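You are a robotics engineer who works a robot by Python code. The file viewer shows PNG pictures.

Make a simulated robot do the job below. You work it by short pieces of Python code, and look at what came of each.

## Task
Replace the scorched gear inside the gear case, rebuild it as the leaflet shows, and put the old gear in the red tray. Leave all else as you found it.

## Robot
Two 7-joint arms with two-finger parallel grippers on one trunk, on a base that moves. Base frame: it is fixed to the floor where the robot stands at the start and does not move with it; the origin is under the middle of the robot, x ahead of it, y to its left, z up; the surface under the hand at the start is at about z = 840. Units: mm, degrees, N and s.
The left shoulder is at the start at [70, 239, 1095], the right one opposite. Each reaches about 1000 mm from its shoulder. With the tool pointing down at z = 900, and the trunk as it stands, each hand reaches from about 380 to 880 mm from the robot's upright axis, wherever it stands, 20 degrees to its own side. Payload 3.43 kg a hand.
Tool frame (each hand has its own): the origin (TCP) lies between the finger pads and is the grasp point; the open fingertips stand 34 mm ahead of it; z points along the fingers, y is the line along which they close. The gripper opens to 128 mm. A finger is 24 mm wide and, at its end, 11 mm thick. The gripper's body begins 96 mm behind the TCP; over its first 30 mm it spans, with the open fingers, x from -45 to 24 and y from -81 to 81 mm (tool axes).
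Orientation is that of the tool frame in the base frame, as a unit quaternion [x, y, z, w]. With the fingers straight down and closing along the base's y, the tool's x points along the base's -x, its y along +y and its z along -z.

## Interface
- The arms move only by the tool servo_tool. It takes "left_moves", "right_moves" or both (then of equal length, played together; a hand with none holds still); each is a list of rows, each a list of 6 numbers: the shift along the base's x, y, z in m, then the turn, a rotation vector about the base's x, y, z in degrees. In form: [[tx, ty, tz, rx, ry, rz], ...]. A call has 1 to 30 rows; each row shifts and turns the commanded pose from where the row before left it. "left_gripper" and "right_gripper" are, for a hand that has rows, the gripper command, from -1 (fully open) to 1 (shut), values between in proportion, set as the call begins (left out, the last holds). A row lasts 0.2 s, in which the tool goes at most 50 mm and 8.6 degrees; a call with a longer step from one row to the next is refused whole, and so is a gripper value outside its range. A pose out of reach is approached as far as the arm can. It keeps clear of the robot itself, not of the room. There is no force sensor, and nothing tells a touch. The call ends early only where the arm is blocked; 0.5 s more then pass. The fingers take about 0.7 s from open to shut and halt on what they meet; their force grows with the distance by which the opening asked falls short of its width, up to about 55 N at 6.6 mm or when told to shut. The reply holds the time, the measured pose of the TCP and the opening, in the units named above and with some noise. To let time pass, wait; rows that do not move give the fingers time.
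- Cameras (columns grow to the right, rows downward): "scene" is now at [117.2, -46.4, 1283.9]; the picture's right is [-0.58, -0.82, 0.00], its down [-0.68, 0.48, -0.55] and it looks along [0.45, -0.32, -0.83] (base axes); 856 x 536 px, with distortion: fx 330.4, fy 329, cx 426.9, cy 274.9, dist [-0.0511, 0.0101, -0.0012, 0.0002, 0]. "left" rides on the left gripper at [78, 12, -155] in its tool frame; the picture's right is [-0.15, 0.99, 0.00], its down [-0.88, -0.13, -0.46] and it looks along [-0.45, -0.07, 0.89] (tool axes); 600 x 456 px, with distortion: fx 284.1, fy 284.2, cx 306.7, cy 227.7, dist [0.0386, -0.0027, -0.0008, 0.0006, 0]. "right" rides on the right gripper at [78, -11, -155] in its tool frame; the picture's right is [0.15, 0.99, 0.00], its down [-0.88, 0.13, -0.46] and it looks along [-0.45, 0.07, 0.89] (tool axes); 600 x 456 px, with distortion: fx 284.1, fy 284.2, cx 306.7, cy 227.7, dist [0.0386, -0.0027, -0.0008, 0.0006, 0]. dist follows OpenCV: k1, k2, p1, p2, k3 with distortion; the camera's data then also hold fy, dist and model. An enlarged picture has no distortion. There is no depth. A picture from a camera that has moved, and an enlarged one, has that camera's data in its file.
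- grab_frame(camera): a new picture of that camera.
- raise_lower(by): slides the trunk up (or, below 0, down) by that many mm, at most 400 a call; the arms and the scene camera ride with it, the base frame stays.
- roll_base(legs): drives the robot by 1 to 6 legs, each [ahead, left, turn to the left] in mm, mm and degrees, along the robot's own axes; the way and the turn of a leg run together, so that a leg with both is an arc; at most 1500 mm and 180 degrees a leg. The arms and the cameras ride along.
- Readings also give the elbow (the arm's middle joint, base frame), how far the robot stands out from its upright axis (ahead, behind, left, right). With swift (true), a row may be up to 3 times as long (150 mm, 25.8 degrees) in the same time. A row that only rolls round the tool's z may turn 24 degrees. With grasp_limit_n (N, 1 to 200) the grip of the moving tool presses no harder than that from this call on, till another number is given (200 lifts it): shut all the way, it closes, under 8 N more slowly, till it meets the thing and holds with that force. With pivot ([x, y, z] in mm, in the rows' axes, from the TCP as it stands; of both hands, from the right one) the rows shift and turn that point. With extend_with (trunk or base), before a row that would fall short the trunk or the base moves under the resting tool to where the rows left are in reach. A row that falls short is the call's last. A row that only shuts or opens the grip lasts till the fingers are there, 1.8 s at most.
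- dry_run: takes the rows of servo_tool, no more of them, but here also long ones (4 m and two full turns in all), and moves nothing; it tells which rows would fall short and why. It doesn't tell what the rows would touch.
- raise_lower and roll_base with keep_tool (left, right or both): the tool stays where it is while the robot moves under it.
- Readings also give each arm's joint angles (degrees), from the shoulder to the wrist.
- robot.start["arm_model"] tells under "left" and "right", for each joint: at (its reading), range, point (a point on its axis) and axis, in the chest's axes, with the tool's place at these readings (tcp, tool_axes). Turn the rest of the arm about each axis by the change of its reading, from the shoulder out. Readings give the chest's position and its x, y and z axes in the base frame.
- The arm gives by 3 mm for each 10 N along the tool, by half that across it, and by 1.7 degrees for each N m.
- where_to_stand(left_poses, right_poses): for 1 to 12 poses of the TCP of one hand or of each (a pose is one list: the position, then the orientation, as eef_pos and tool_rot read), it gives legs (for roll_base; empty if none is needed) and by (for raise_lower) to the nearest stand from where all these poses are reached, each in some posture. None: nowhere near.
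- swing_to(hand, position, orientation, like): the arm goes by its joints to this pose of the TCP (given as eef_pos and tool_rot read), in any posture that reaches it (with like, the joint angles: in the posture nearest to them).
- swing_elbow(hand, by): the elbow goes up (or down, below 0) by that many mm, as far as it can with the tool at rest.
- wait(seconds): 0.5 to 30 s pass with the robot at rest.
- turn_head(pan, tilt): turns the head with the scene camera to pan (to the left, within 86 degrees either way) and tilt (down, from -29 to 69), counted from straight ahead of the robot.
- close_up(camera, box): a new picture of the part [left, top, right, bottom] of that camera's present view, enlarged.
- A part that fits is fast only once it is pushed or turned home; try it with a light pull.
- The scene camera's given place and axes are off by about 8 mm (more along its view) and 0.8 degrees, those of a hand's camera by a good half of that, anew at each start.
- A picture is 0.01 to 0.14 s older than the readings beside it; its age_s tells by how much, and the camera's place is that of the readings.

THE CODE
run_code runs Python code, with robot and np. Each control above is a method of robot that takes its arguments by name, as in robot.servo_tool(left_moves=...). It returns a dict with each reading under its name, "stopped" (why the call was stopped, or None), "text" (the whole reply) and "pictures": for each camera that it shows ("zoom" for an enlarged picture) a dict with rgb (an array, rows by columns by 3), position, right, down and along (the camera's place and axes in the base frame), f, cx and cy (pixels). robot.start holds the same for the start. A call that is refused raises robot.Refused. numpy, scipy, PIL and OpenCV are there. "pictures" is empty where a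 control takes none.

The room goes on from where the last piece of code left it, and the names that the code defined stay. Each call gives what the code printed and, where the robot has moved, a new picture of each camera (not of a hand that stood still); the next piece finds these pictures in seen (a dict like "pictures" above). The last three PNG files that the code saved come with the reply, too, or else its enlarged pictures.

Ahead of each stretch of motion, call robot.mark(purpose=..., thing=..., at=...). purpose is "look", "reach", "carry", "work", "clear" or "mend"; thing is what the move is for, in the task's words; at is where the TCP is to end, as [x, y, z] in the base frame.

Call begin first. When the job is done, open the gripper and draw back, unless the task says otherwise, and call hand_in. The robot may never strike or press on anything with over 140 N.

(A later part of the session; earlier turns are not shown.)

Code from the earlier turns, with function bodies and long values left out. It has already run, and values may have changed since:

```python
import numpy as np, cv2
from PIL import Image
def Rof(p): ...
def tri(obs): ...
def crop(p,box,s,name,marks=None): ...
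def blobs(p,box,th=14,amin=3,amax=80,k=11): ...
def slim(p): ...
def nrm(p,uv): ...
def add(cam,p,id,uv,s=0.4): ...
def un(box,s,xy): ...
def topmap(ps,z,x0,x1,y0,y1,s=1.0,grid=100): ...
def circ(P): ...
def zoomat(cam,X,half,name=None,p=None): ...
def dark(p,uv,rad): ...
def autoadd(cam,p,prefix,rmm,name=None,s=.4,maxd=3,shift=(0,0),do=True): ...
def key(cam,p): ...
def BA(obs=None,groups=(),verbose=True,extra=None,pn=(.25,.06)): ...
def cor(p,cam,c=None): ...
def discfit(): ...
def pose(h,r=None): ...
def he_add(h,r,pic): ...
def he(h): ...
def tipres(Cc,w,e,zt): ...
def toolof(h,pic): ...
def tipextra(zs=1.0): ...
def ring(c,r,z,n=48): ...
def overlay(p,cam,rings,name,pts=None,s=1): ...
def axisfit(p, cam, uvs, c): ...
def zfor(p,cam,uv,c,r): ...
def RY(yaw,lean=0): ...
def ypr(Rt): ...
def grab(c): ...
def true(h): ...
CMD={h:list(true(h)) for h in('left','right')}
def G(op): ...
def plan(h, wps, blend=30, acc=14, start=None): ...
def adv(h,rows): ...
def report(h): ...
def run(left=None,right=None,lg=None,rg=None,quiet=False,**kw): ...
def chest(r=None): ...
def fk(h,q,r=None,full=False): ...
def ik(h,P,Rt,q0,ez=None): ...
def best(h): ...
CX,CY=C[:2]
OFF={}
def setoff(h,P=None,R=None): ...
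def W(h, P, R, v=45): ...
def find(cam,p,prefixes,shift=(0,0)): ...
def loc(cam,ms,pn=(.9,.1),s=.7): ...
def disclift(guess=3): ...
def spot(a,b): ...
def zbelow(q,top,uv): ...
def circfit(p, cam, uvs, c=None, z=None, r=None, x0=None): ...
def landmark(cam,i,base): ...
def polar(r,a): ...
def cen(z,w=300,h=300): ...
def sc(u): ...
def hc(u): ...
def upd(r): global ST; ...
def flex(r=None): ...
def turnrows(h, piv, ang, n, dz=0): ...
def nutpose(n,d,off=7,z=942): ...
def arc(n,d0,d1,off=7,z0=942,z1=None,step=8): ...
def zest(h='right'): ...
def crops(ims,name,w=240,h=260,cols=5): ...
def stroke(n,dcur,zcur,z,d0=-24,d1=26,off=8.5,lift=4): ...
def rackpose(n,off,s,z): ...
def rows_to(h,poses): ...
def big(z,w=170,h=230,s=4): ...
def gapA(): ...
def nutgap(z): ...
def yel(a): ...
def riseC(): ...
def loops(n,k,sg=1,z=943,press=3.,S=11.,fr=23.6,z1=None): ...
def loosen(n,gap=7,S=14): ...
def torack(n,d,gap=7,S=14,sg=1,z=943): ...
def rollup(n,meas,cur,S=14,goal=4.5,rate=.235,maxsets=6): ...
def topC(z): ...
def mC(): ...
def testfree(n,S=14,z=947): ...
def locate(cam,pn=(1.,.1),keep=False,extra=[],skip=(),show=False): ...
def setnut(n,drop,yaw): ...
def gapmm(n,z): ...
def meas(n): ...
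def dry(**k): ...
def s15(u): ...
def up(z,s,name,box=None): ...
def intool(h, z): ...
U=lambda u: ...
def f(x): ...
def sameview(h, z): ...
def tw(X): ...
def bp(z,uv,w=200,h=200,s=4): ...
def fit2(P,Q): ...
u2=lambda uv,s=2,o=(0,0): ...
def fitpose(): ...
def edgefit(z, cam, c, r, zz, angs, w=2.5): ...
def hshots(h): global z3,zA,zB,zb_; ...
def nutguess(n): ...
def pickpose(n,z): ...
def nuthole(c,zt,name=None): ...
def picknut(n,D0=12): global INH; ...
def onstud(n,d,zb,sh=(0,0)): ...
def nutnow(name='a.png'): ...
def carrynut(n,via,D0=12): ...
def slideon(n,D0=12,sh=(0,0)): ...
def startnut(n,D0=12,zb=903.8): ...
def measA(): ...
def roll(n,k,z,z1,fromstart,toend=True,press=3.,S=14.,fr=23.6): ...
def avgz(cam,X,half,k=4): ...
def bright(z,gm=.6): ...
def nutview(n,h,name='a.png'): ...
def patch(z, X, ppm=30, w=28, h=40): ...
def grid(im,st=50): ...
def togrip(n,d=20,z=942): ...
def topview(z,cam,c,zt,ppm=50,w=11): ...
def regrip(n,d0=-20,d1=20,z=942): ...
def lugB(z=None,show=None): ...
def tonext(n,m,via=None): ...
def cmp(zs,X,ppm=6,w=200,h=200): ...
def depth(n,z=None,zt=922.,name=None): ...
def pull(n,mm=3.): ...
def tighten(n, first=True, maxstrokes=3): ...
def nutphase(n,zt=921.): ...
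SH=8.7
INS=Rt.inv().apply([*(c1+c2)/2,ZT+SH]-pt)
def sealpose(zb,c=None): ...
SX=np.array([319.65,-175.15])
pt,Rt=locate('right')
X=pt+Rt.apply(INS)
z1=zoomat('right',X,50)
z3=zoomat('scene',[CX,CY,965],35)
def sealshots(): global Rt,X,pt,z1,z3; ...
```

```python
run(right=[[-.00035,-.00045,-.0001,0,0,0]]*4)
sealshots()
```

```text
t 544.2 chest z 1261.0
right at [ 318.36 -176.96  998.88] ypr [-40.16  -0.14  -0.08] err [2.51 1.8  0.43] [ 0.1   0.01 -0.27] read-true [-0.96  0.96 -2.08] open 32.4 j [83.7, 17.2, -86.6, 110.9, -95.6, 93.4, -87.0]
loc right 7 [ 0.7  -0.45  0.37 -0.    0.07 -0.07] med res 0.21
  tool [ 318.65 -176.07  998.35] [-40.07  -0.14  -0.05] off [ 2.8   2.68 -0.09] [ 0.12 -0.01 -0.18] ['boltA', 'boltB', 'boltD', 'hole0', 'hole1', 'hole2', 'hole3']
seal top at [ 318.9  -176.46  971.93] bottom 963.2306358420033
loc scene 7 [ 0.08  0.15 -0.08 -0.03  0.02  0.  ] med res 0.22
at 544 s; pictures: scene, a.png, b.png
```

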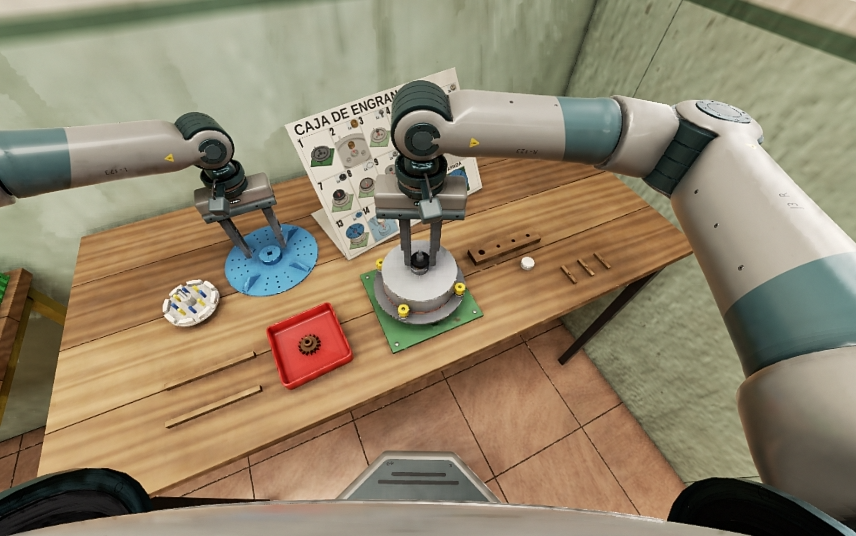

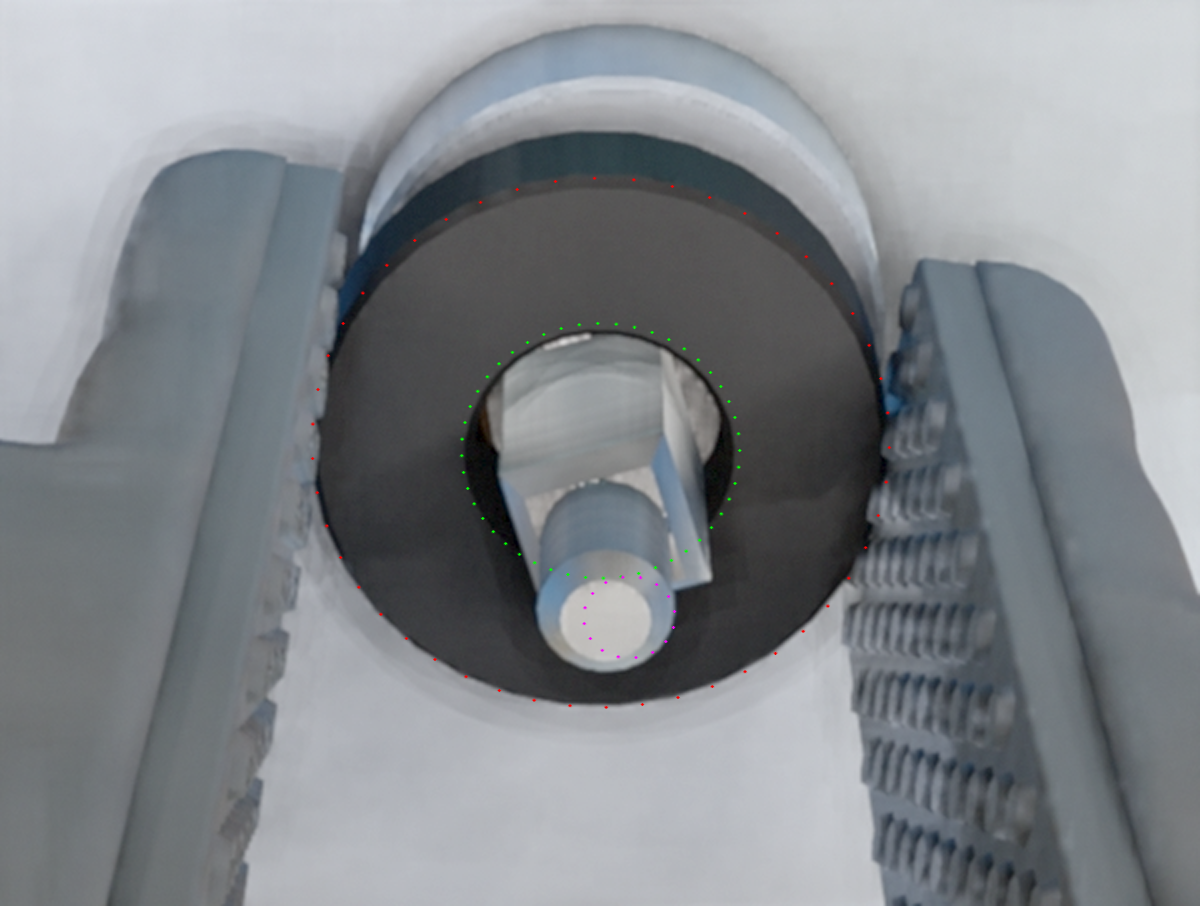

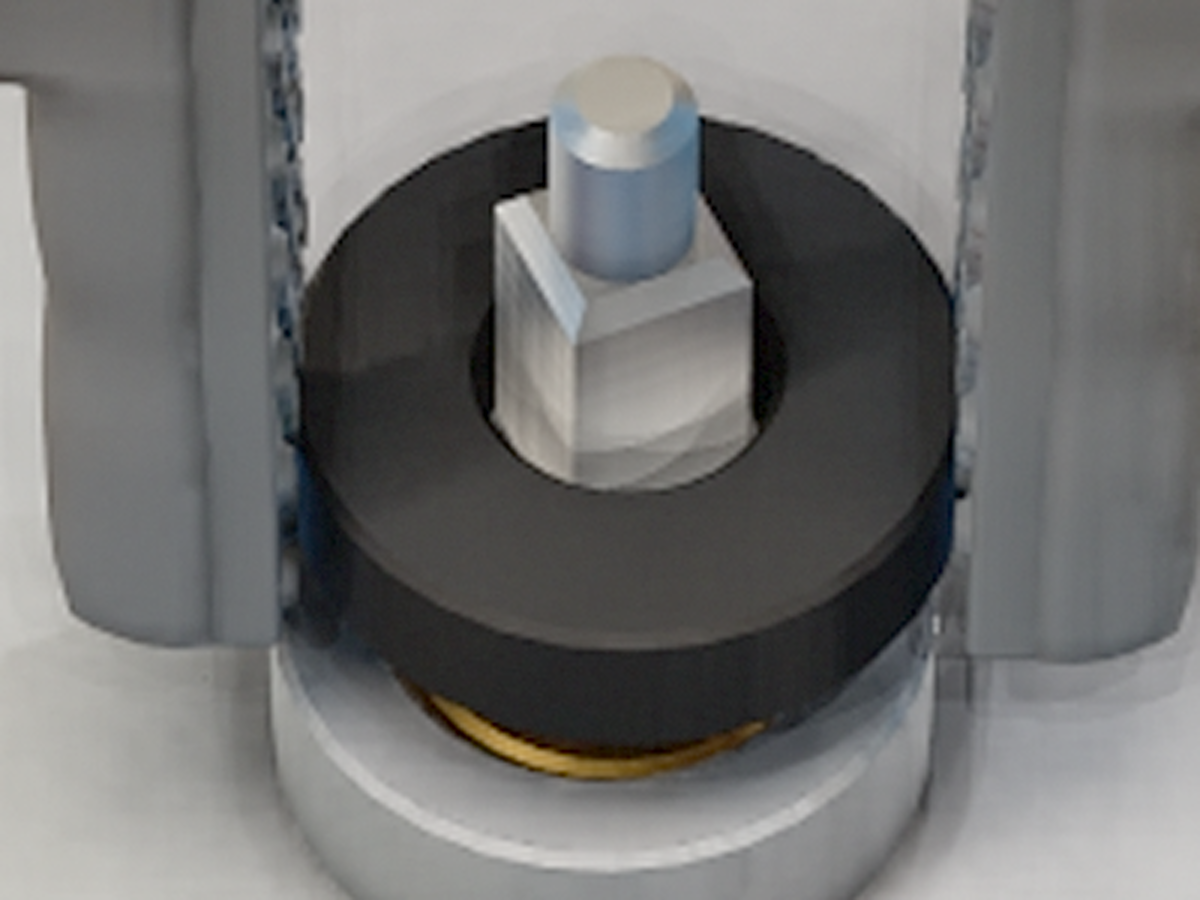

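```python
OFF['right']=(np.array([1.7,1.6,.1]),OFF['right'][1]);SX=np.array([319.35,-175.9])
run(right=plan('right',[W('right',*sealpose(960.5),2),W('right',*sealpose(954),3.5),W('right',*sealpose(947.5),2.5)],blend=.5,acc=8))
sealshots()
```

```text
t 545.8 chest z 1262.2
right at [ 318.7  -176.17  988.27] ypr [-40.1   -0.03   0.17] err [1.27 1.   5.75] [ 0.36 -0.06 -0.21] read-true [-1.7  -0.13 -0.47] open 32.4 j [82.8, 17.1, -87.2, 110.2, -96.5, 92.9, -87.5]
loc right 6 [-0.21  0.06 -0.7  -0.05 -0.06 -0.05] med res 0.23
  tool [ 318.39 -176.46  988.99] [-40.08  -0.09   0.1 ] off [0.96 0.72 6.47] [ 0.27 -0.07 -0.19] ['boltA', 'boltB', 'hole0', 'hole1', 'hole2', 'hole3']
seal top at [ 318.67 -176.77  962.57] bottom 953.8705925195105
loc scene 7 [ 0.06  0.19 -0.08 -0.03  0.02 -0.  ] med res 0.22
at 546 s; pictures: scene, right, a.png, b.png
```

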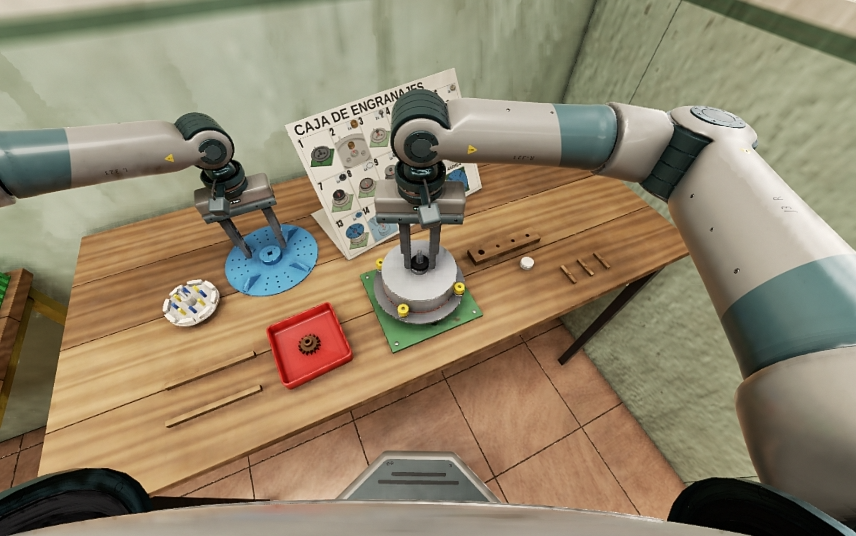

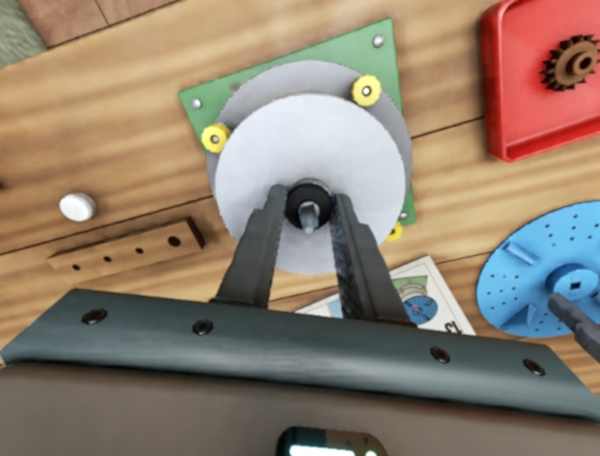

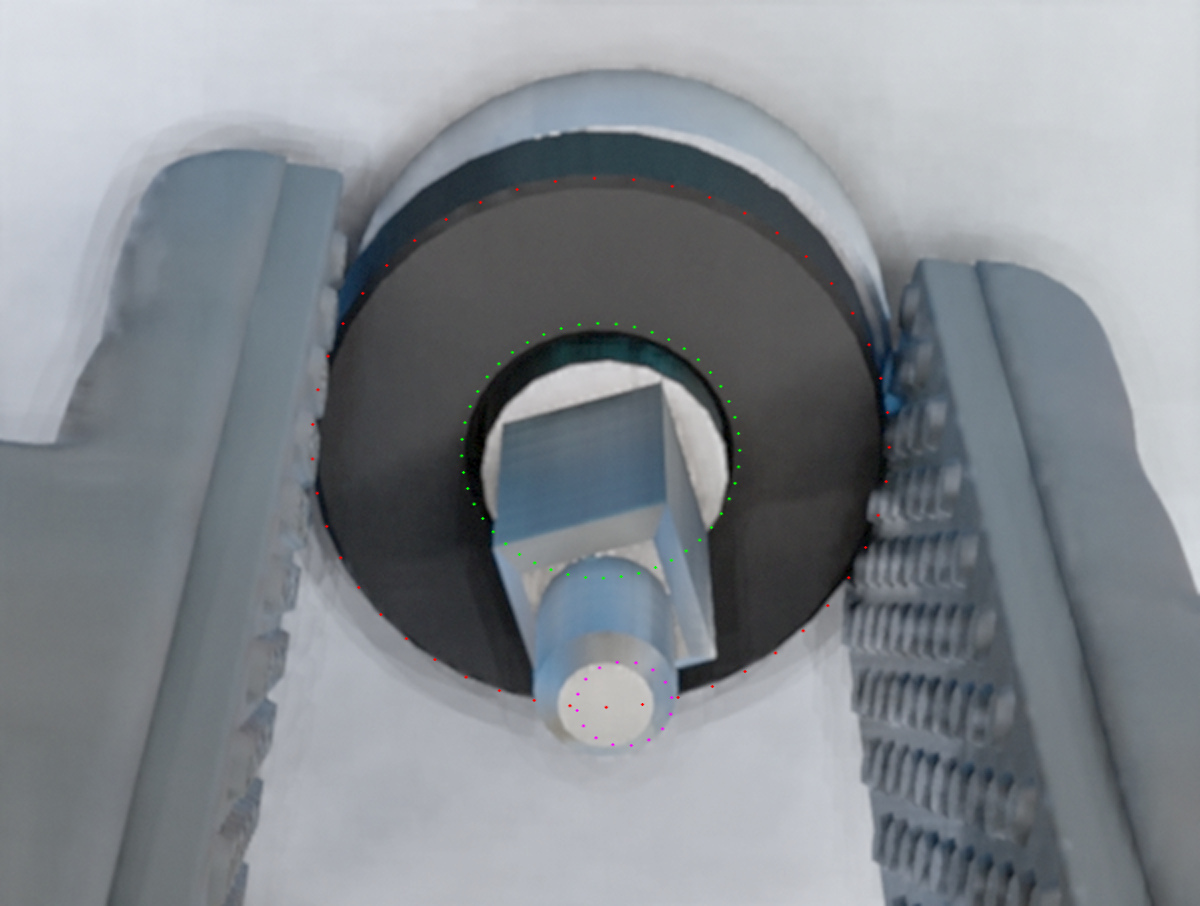

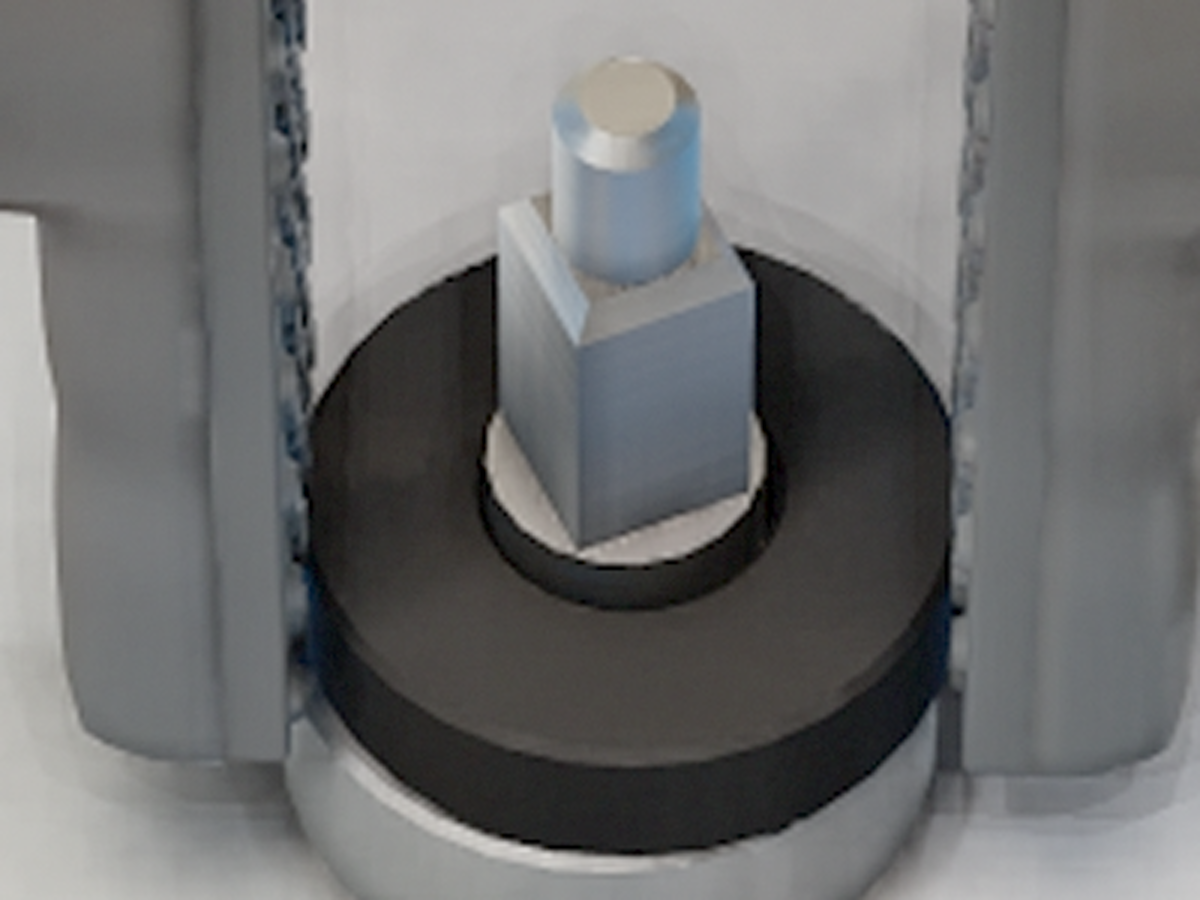

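```python
ZS0=z3;X0=X.copy()
robot.mark(purpose="work",thing="black seal ring",at=pt)
run(right=[[0,0,.0035,0,0,0],[.0004,.0004,.003,0,0,0],[.0002,.0003,.002,0,0,0],[0,0,.0015,0,0,0]])
sealshots();print('rise',X[2]-X0[2])
```

```text
t 547.0 chest z 1262.5
right at [ 319.39 -174.37  991.15] ypr [-40.09  -0.15  -0.26] err [ 1.36  2.11 -1.38] [-0.04  0.13 -0.21] read-true [ 0.01 -0.73 -0.85] open 32.4 j [83.2, 16.8, -87.1, 110.4, -96.2, 93.3, -87.0]
loc right 7 [-0.23  0.61 -0.19 -0.07 -0.05 -0.01] med res 0.13
  tool [ 319.74 -175.02  991.7 ] [-40.1   -0.22  -0.3 ] off [ 1.71  1.46 -0.83] [-0.12  0.09 -0.22] ['boltA', 'boltB', 'boltD', 'hole0', 'hole1', 'hole2', 'hole3']
seal top at [ 319.95 -175.52  965.27] bottom 956.5748526702023
loc scene 7 [ 0.06  0.16 -0.08 -0.03  0.02  0.  ] med res 0.22
rise 2.7042601506917663
at 547 s; pictures: scene, right, a.png, b.png
```

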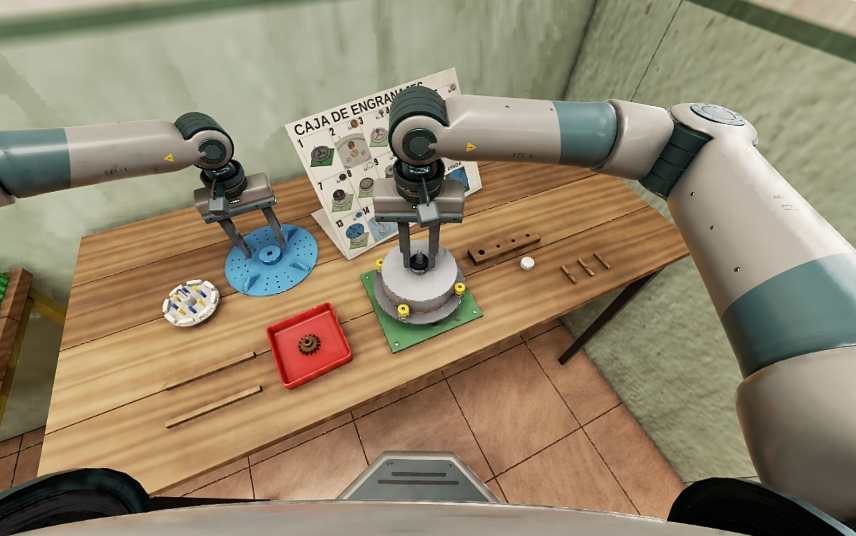

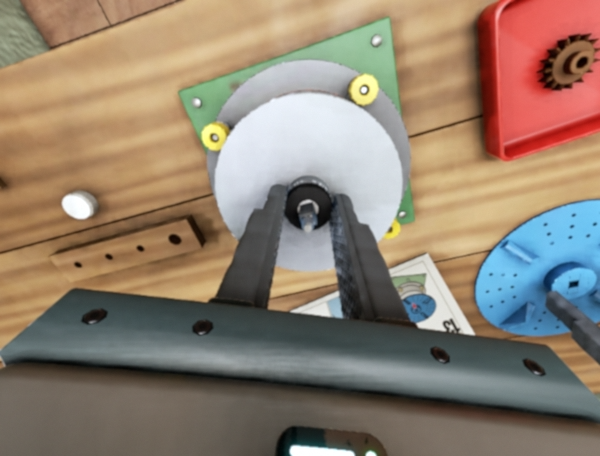

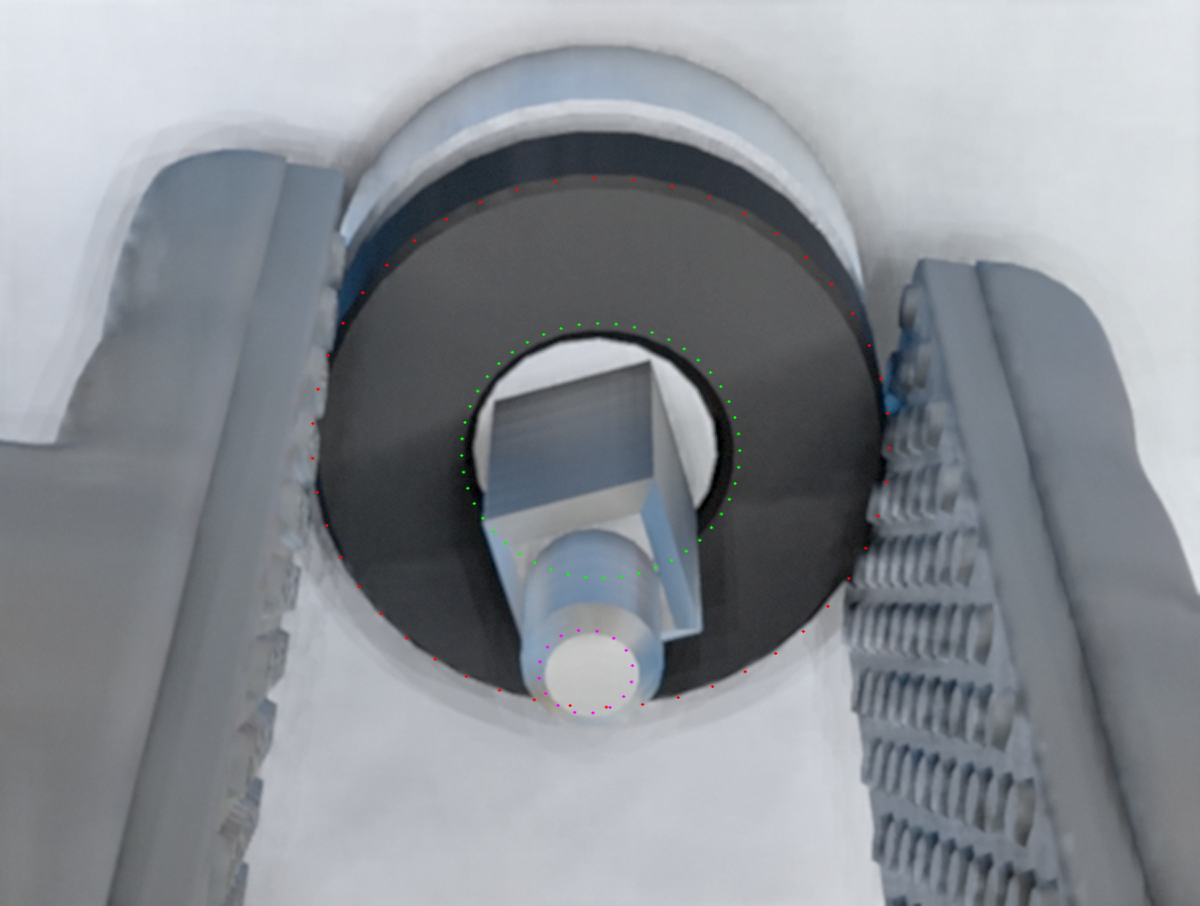

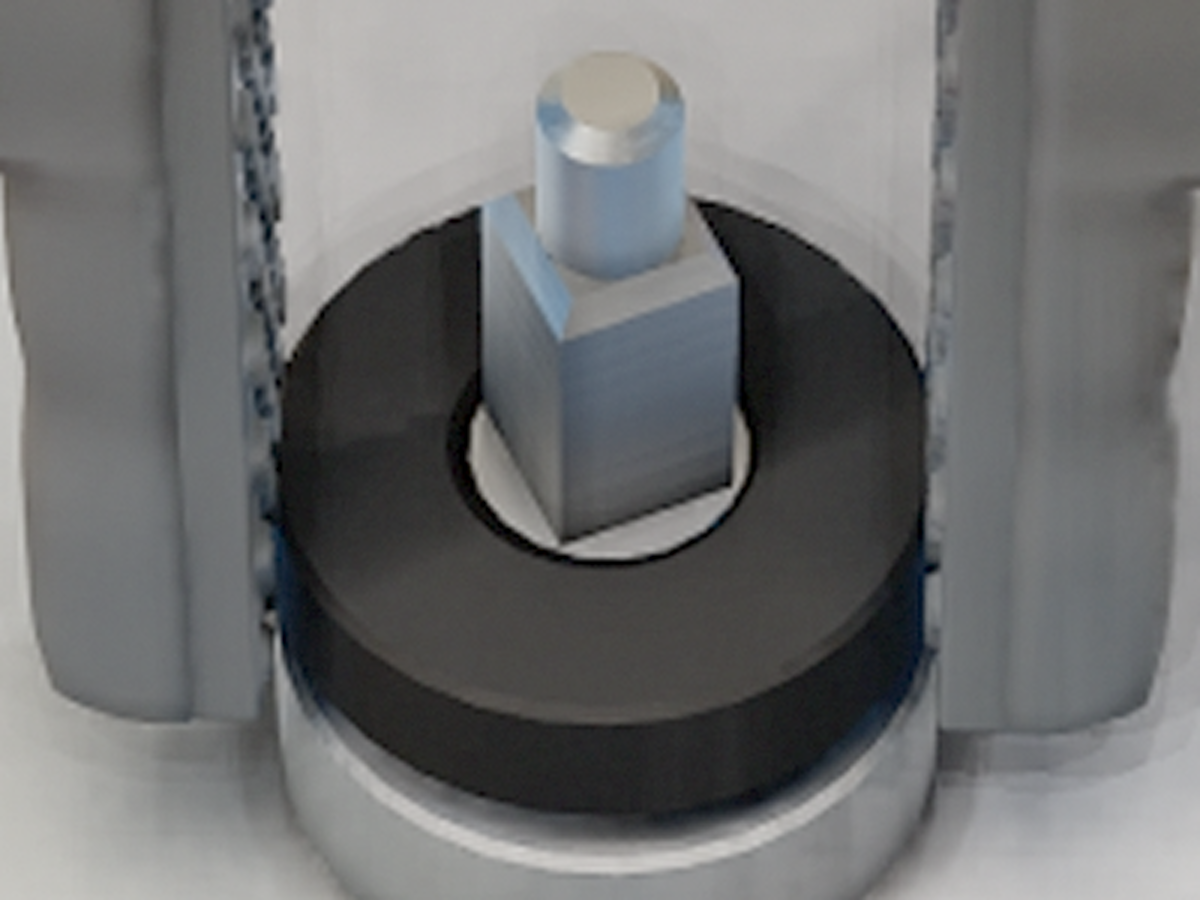

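```python
p0=CMD['right'][0].copy();print(p0)
tg=np.array([317.95,-176.75,0])
run(right=plan('right',[(p0+[0,0,5.5],None,3),(tg+[0,0,p0[2]+4],None,2),(tg+[0,0,989.6],None,3)],blend=.5,acc=8))
sealshots()
```

```text
[ 318.03 -176.48  992.52]
t 548.4 chest z 1262.5
right at [ 318.4  -176.49  989.12] ypr [-40.14  -0.11  -0.13] err [ 0.45  0.26 -0.48] [ 0.08  0.07 -0.26] read-true [ 0.2  -0.21 -0.62] open 32.4 j [83.0, 16.9, -87.3, 110.4, -96.5, 93.1, -87.1]
loc right 7 [ 0.99  0.31 -0.   -0.06 -0.01 -0.06] med res 0.16
  tool [ 319.3  -175.9   989.35] [-40.1   -0.18  -0.15] off [ 1.35  0.85 -0.25] [ 0.02  0.03 -0.21] ['boltA', 'boltB', 'boltD', 'hole0', 'hole1', 'hole2', 'hole3']
seal top at [ 319.53 -176.33  962.93] bottom 954.2287927530808
loc scene 7 [ 0.06  0.18 -0.08 -0.03  0.02  0.  ] med res 0.23
at 548 s; pictures: scene, a.png, b.png
```

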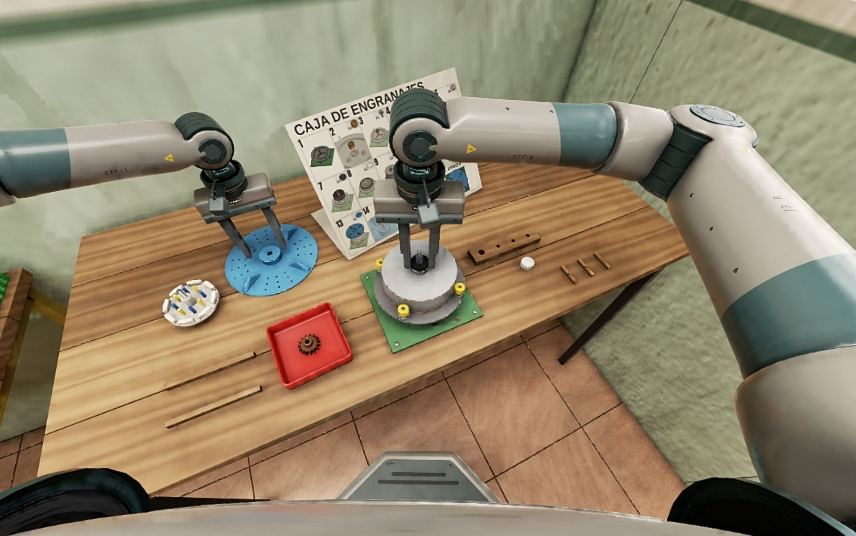

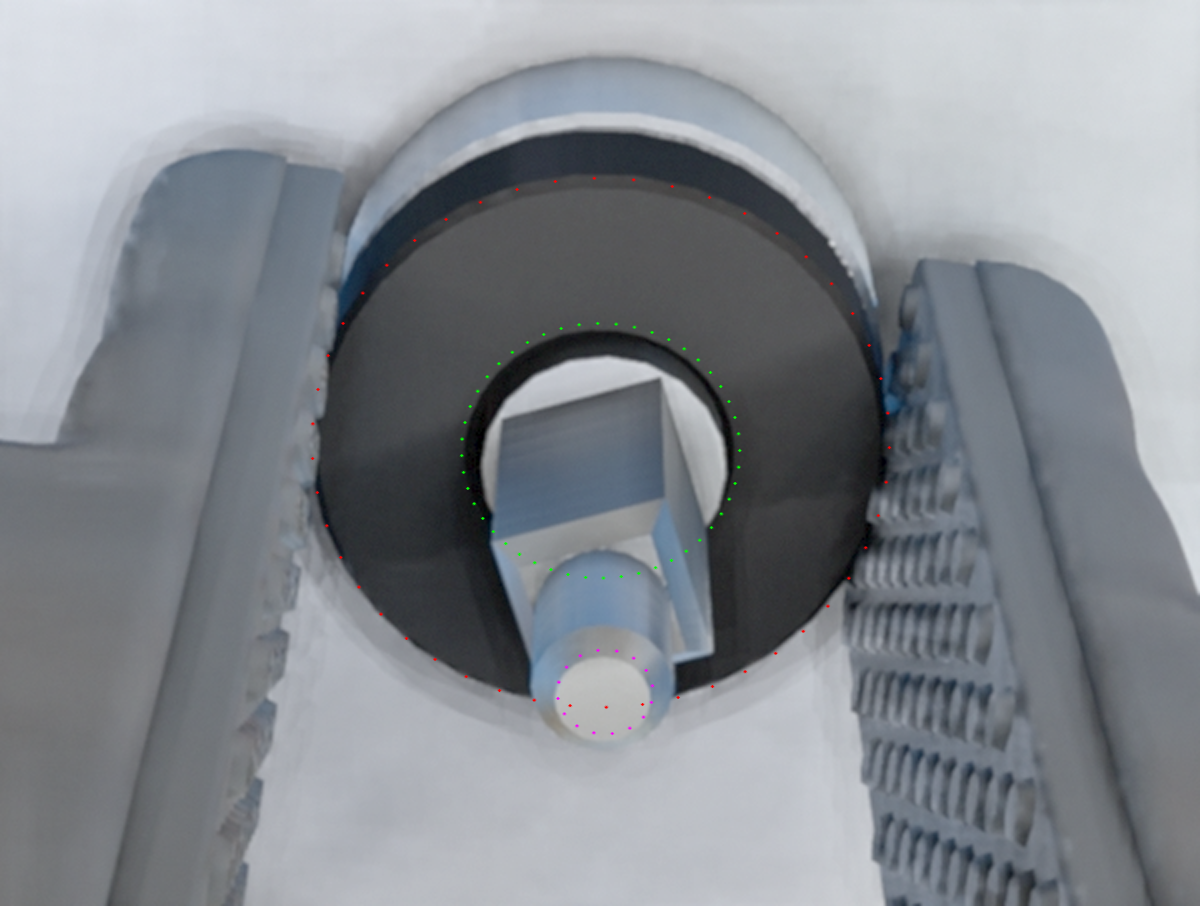

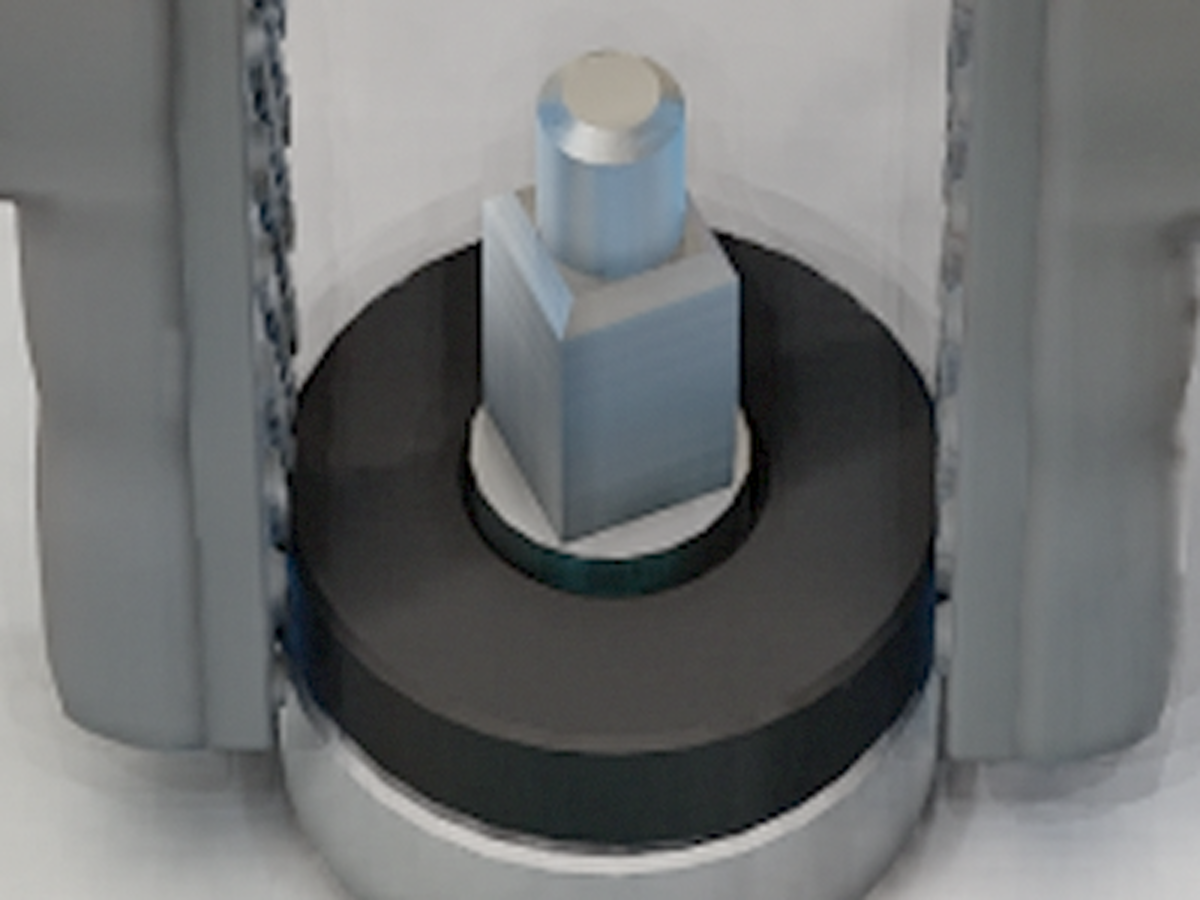

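```python
run(right=[[0,.0001,-.002,0,0,0]]+[[0,0,-.003,0,0,0]]*3)
sealshots();X0=X.copy();ZS0=z3;zh0=z1
run(right=[[0,0,.004,0,0,0]]*2+[[0,0,.003,0,0,0],[0,0,.002,0,0,0],[0,0,.001,0,0,0]])
sealshots();print('rise',X[2]-X0[2])
Image.fromarray(np.hstack([big(bright(v),260,300,3) for v in(ZS0,z3)])).save('b.png')
```

```text
t 549.4 chest z 1262.3
right at [ 318.66 -175.73  987.24] ypr [-40.09  -0.16   0.11] err [0.71 0.92 8.64] [ 0.23 -0.12 -0.2 ] read-true [ 0.14 -0.77  0.36] open 32.4 j [82.7, 17.0, -87.2, 110.1, -96.7, 92.8, -87.6]
loc right 6 [ 0.41  0.86 -0.81 -0.08 -0.02 -0.01] med res 0.18
  tool [ 319.36 -175.75  988.46] [-40.09  -0.24   0.09] off [1.41 0.9  9.86] [ 0.17 -0.17 -0.2 ] ['boltA', 'boltB', 'hole0', 'hole1', 'hole2', 'hole3']
seal top at [ 319.69 -176.11  962.03] bottom 953.3346401066498
loc scene 7 [ 0.06  0.14 -0.07 -0.03  0.02 -0.  ] med res 0.17
t 550.7 chest z 1262.4
right at [ 319.24 -175.9   992.95] ypr [-40.17  -0.21  -0.22] err [1.29 0.75 0.35] [-0.06  0.05 -0.29] read-true [-0.14  1.3  -2.15] open 32.4 j [83.2, 16.9, -87.1, 110.6, -96.2, 93.3, -87.0]
loc right 7 [ 0.42 -0.45  0.28 -0.01  0.02 -0.07] med res 0.18
  tool [ 319.28 -175.38  992.51] [-40.1   -0.23  -0.24] off [ 1.33  1.27 -0.09] [-0.08  0.05 -0.22] ['boltA', 'boltB', 'boltD', 'hole0', 'hole1', 'hole2', 'hole3']
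seal top at [ 319.51 -175.85  966.09] bottom 957.3861559365703
loc scene 7 [ 0.05  0.15 -0.08 -0.03  0.02  0.  ] med res 0.24
rise 4.051515829920504
at 551 s; pictures: scene, right, a.png, b.png
```

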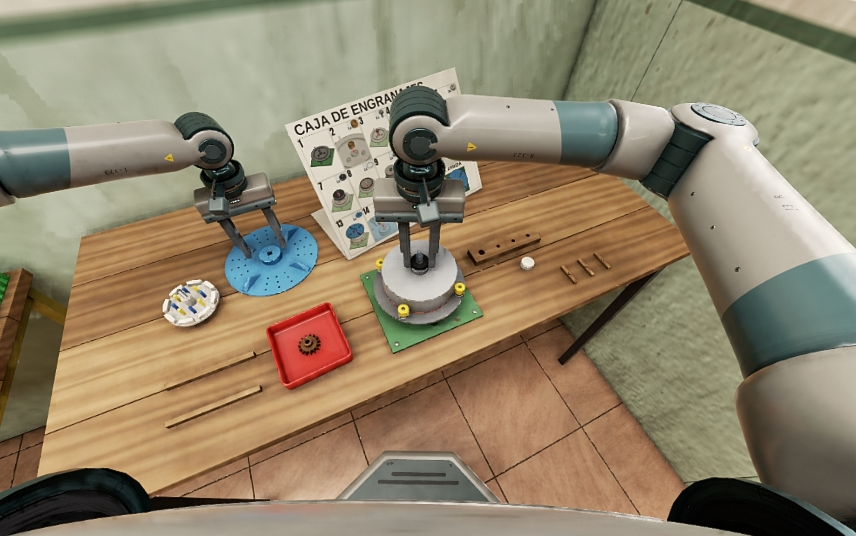

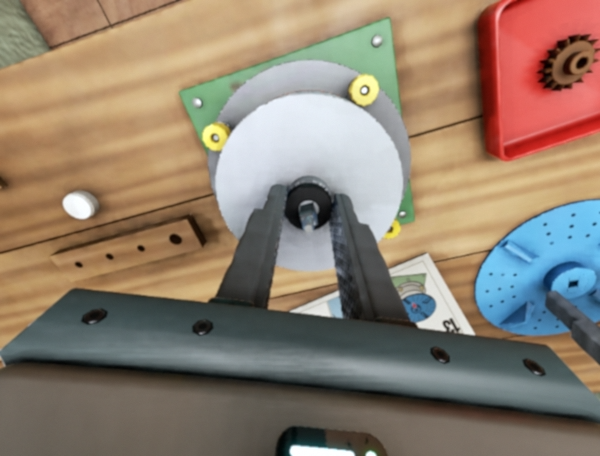

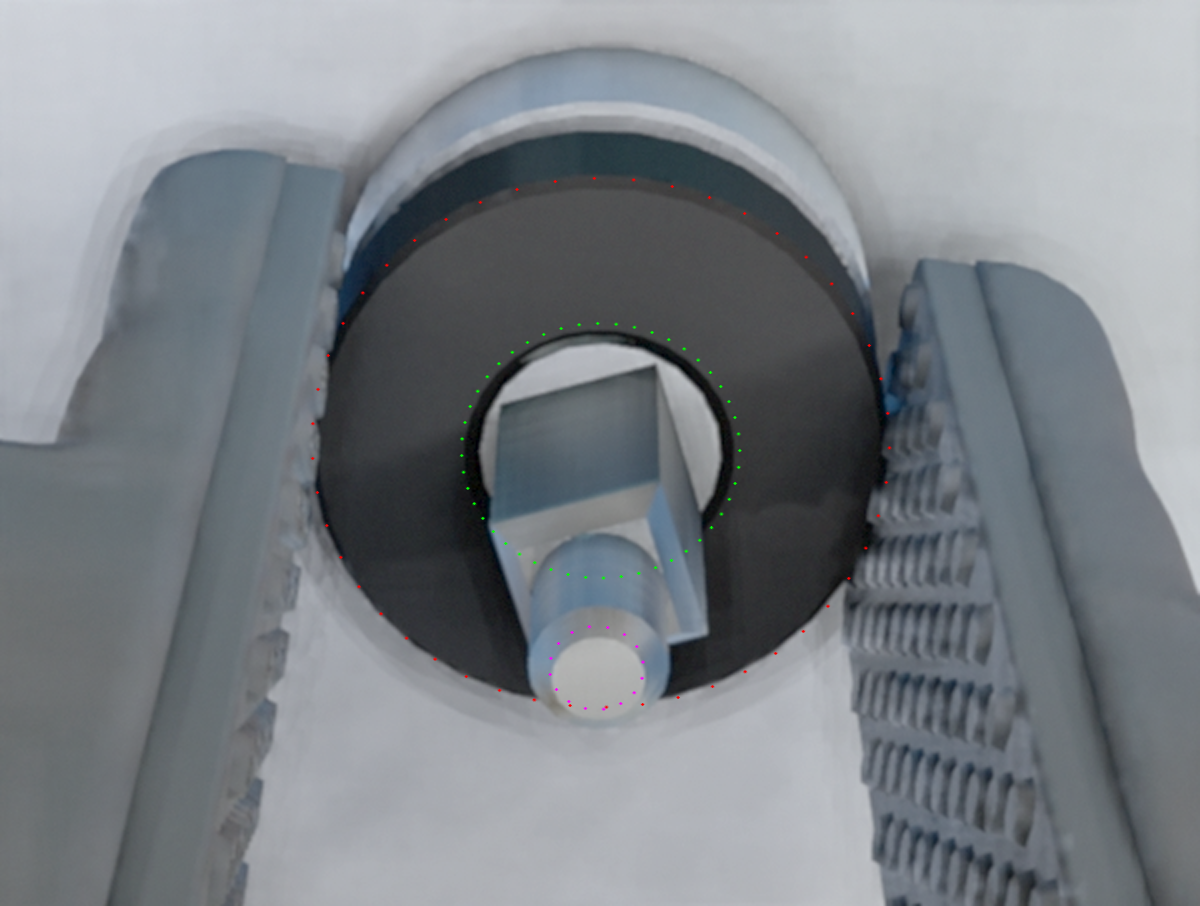

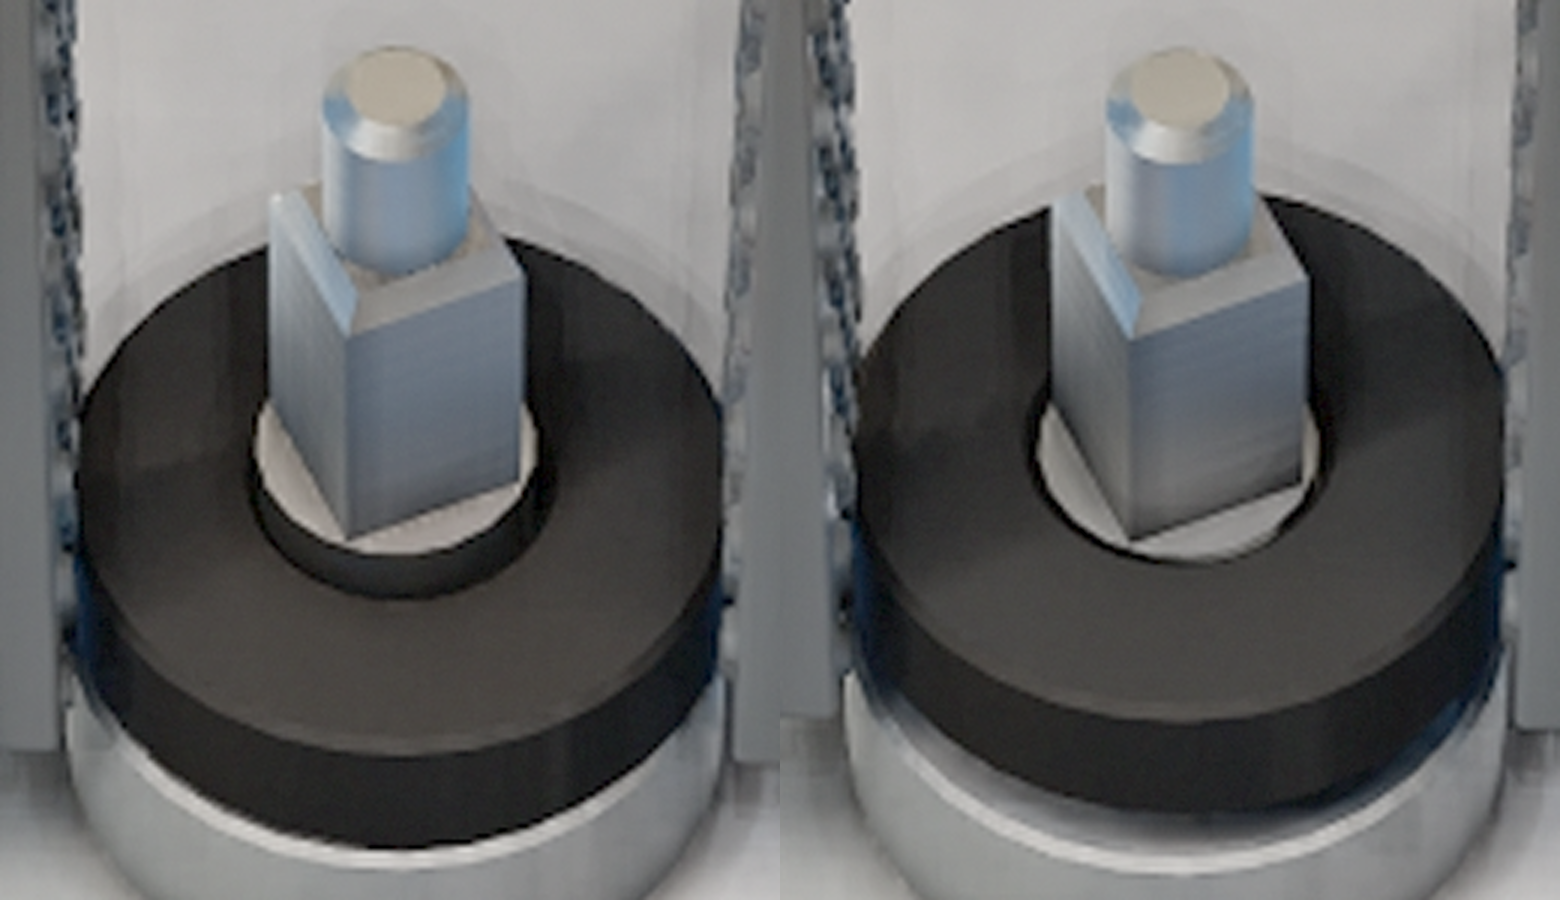

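```python
p0=CMD['right'][0].copy();print(p0)
robot.mark(purpose="work",thing="black seal ring",at=[319.3,-175.7,988.5])
run(right=plan('right',[(p0+[0,0,6],None,3),(p0+[0,0,-3],None,3.5),(p0+[0,0,-12.5],None,3)],blend=.2,acc=8))
sealshots()
```

```text
[ 317.95 -176.65  992.6 ]
t 552.5 chest z 1262.5
right at [ 318.54 -175.14  988.27] ypr [-40.09  -0.26   0.09] err [0.59 1.51 8.17] [ 0.15 -0.19 -0.21] read-true [ 1.06 -1.16 -1.97] open 32.4 j [82.7, 17.0, -87.2, 110.3, -96.8, 92.9, -87.4]
loc right 6 [-0.08  0.62  0.06 -0.07 -0.03 -0.02] med res 0.15
  tool [ 319.11 -175.67  988.6 ] [-40.09  -0.33   0.07] off [1.16 0.98 8.5 ] [ 0.09 -0.23 -0.2 ] ['boltA', 'boltB', 'hole0', 'hole1', 'hole2', 'hole3']
seal top at [ 319.46 -176.07  962.18] bottom 953.4762310174673
loc scene 7 [ 0.07  0.16 -0.07 -0.03  0.02  0.  ] med res 0.2
at 552 s; pictures: scene, right, a.png, b.png
```

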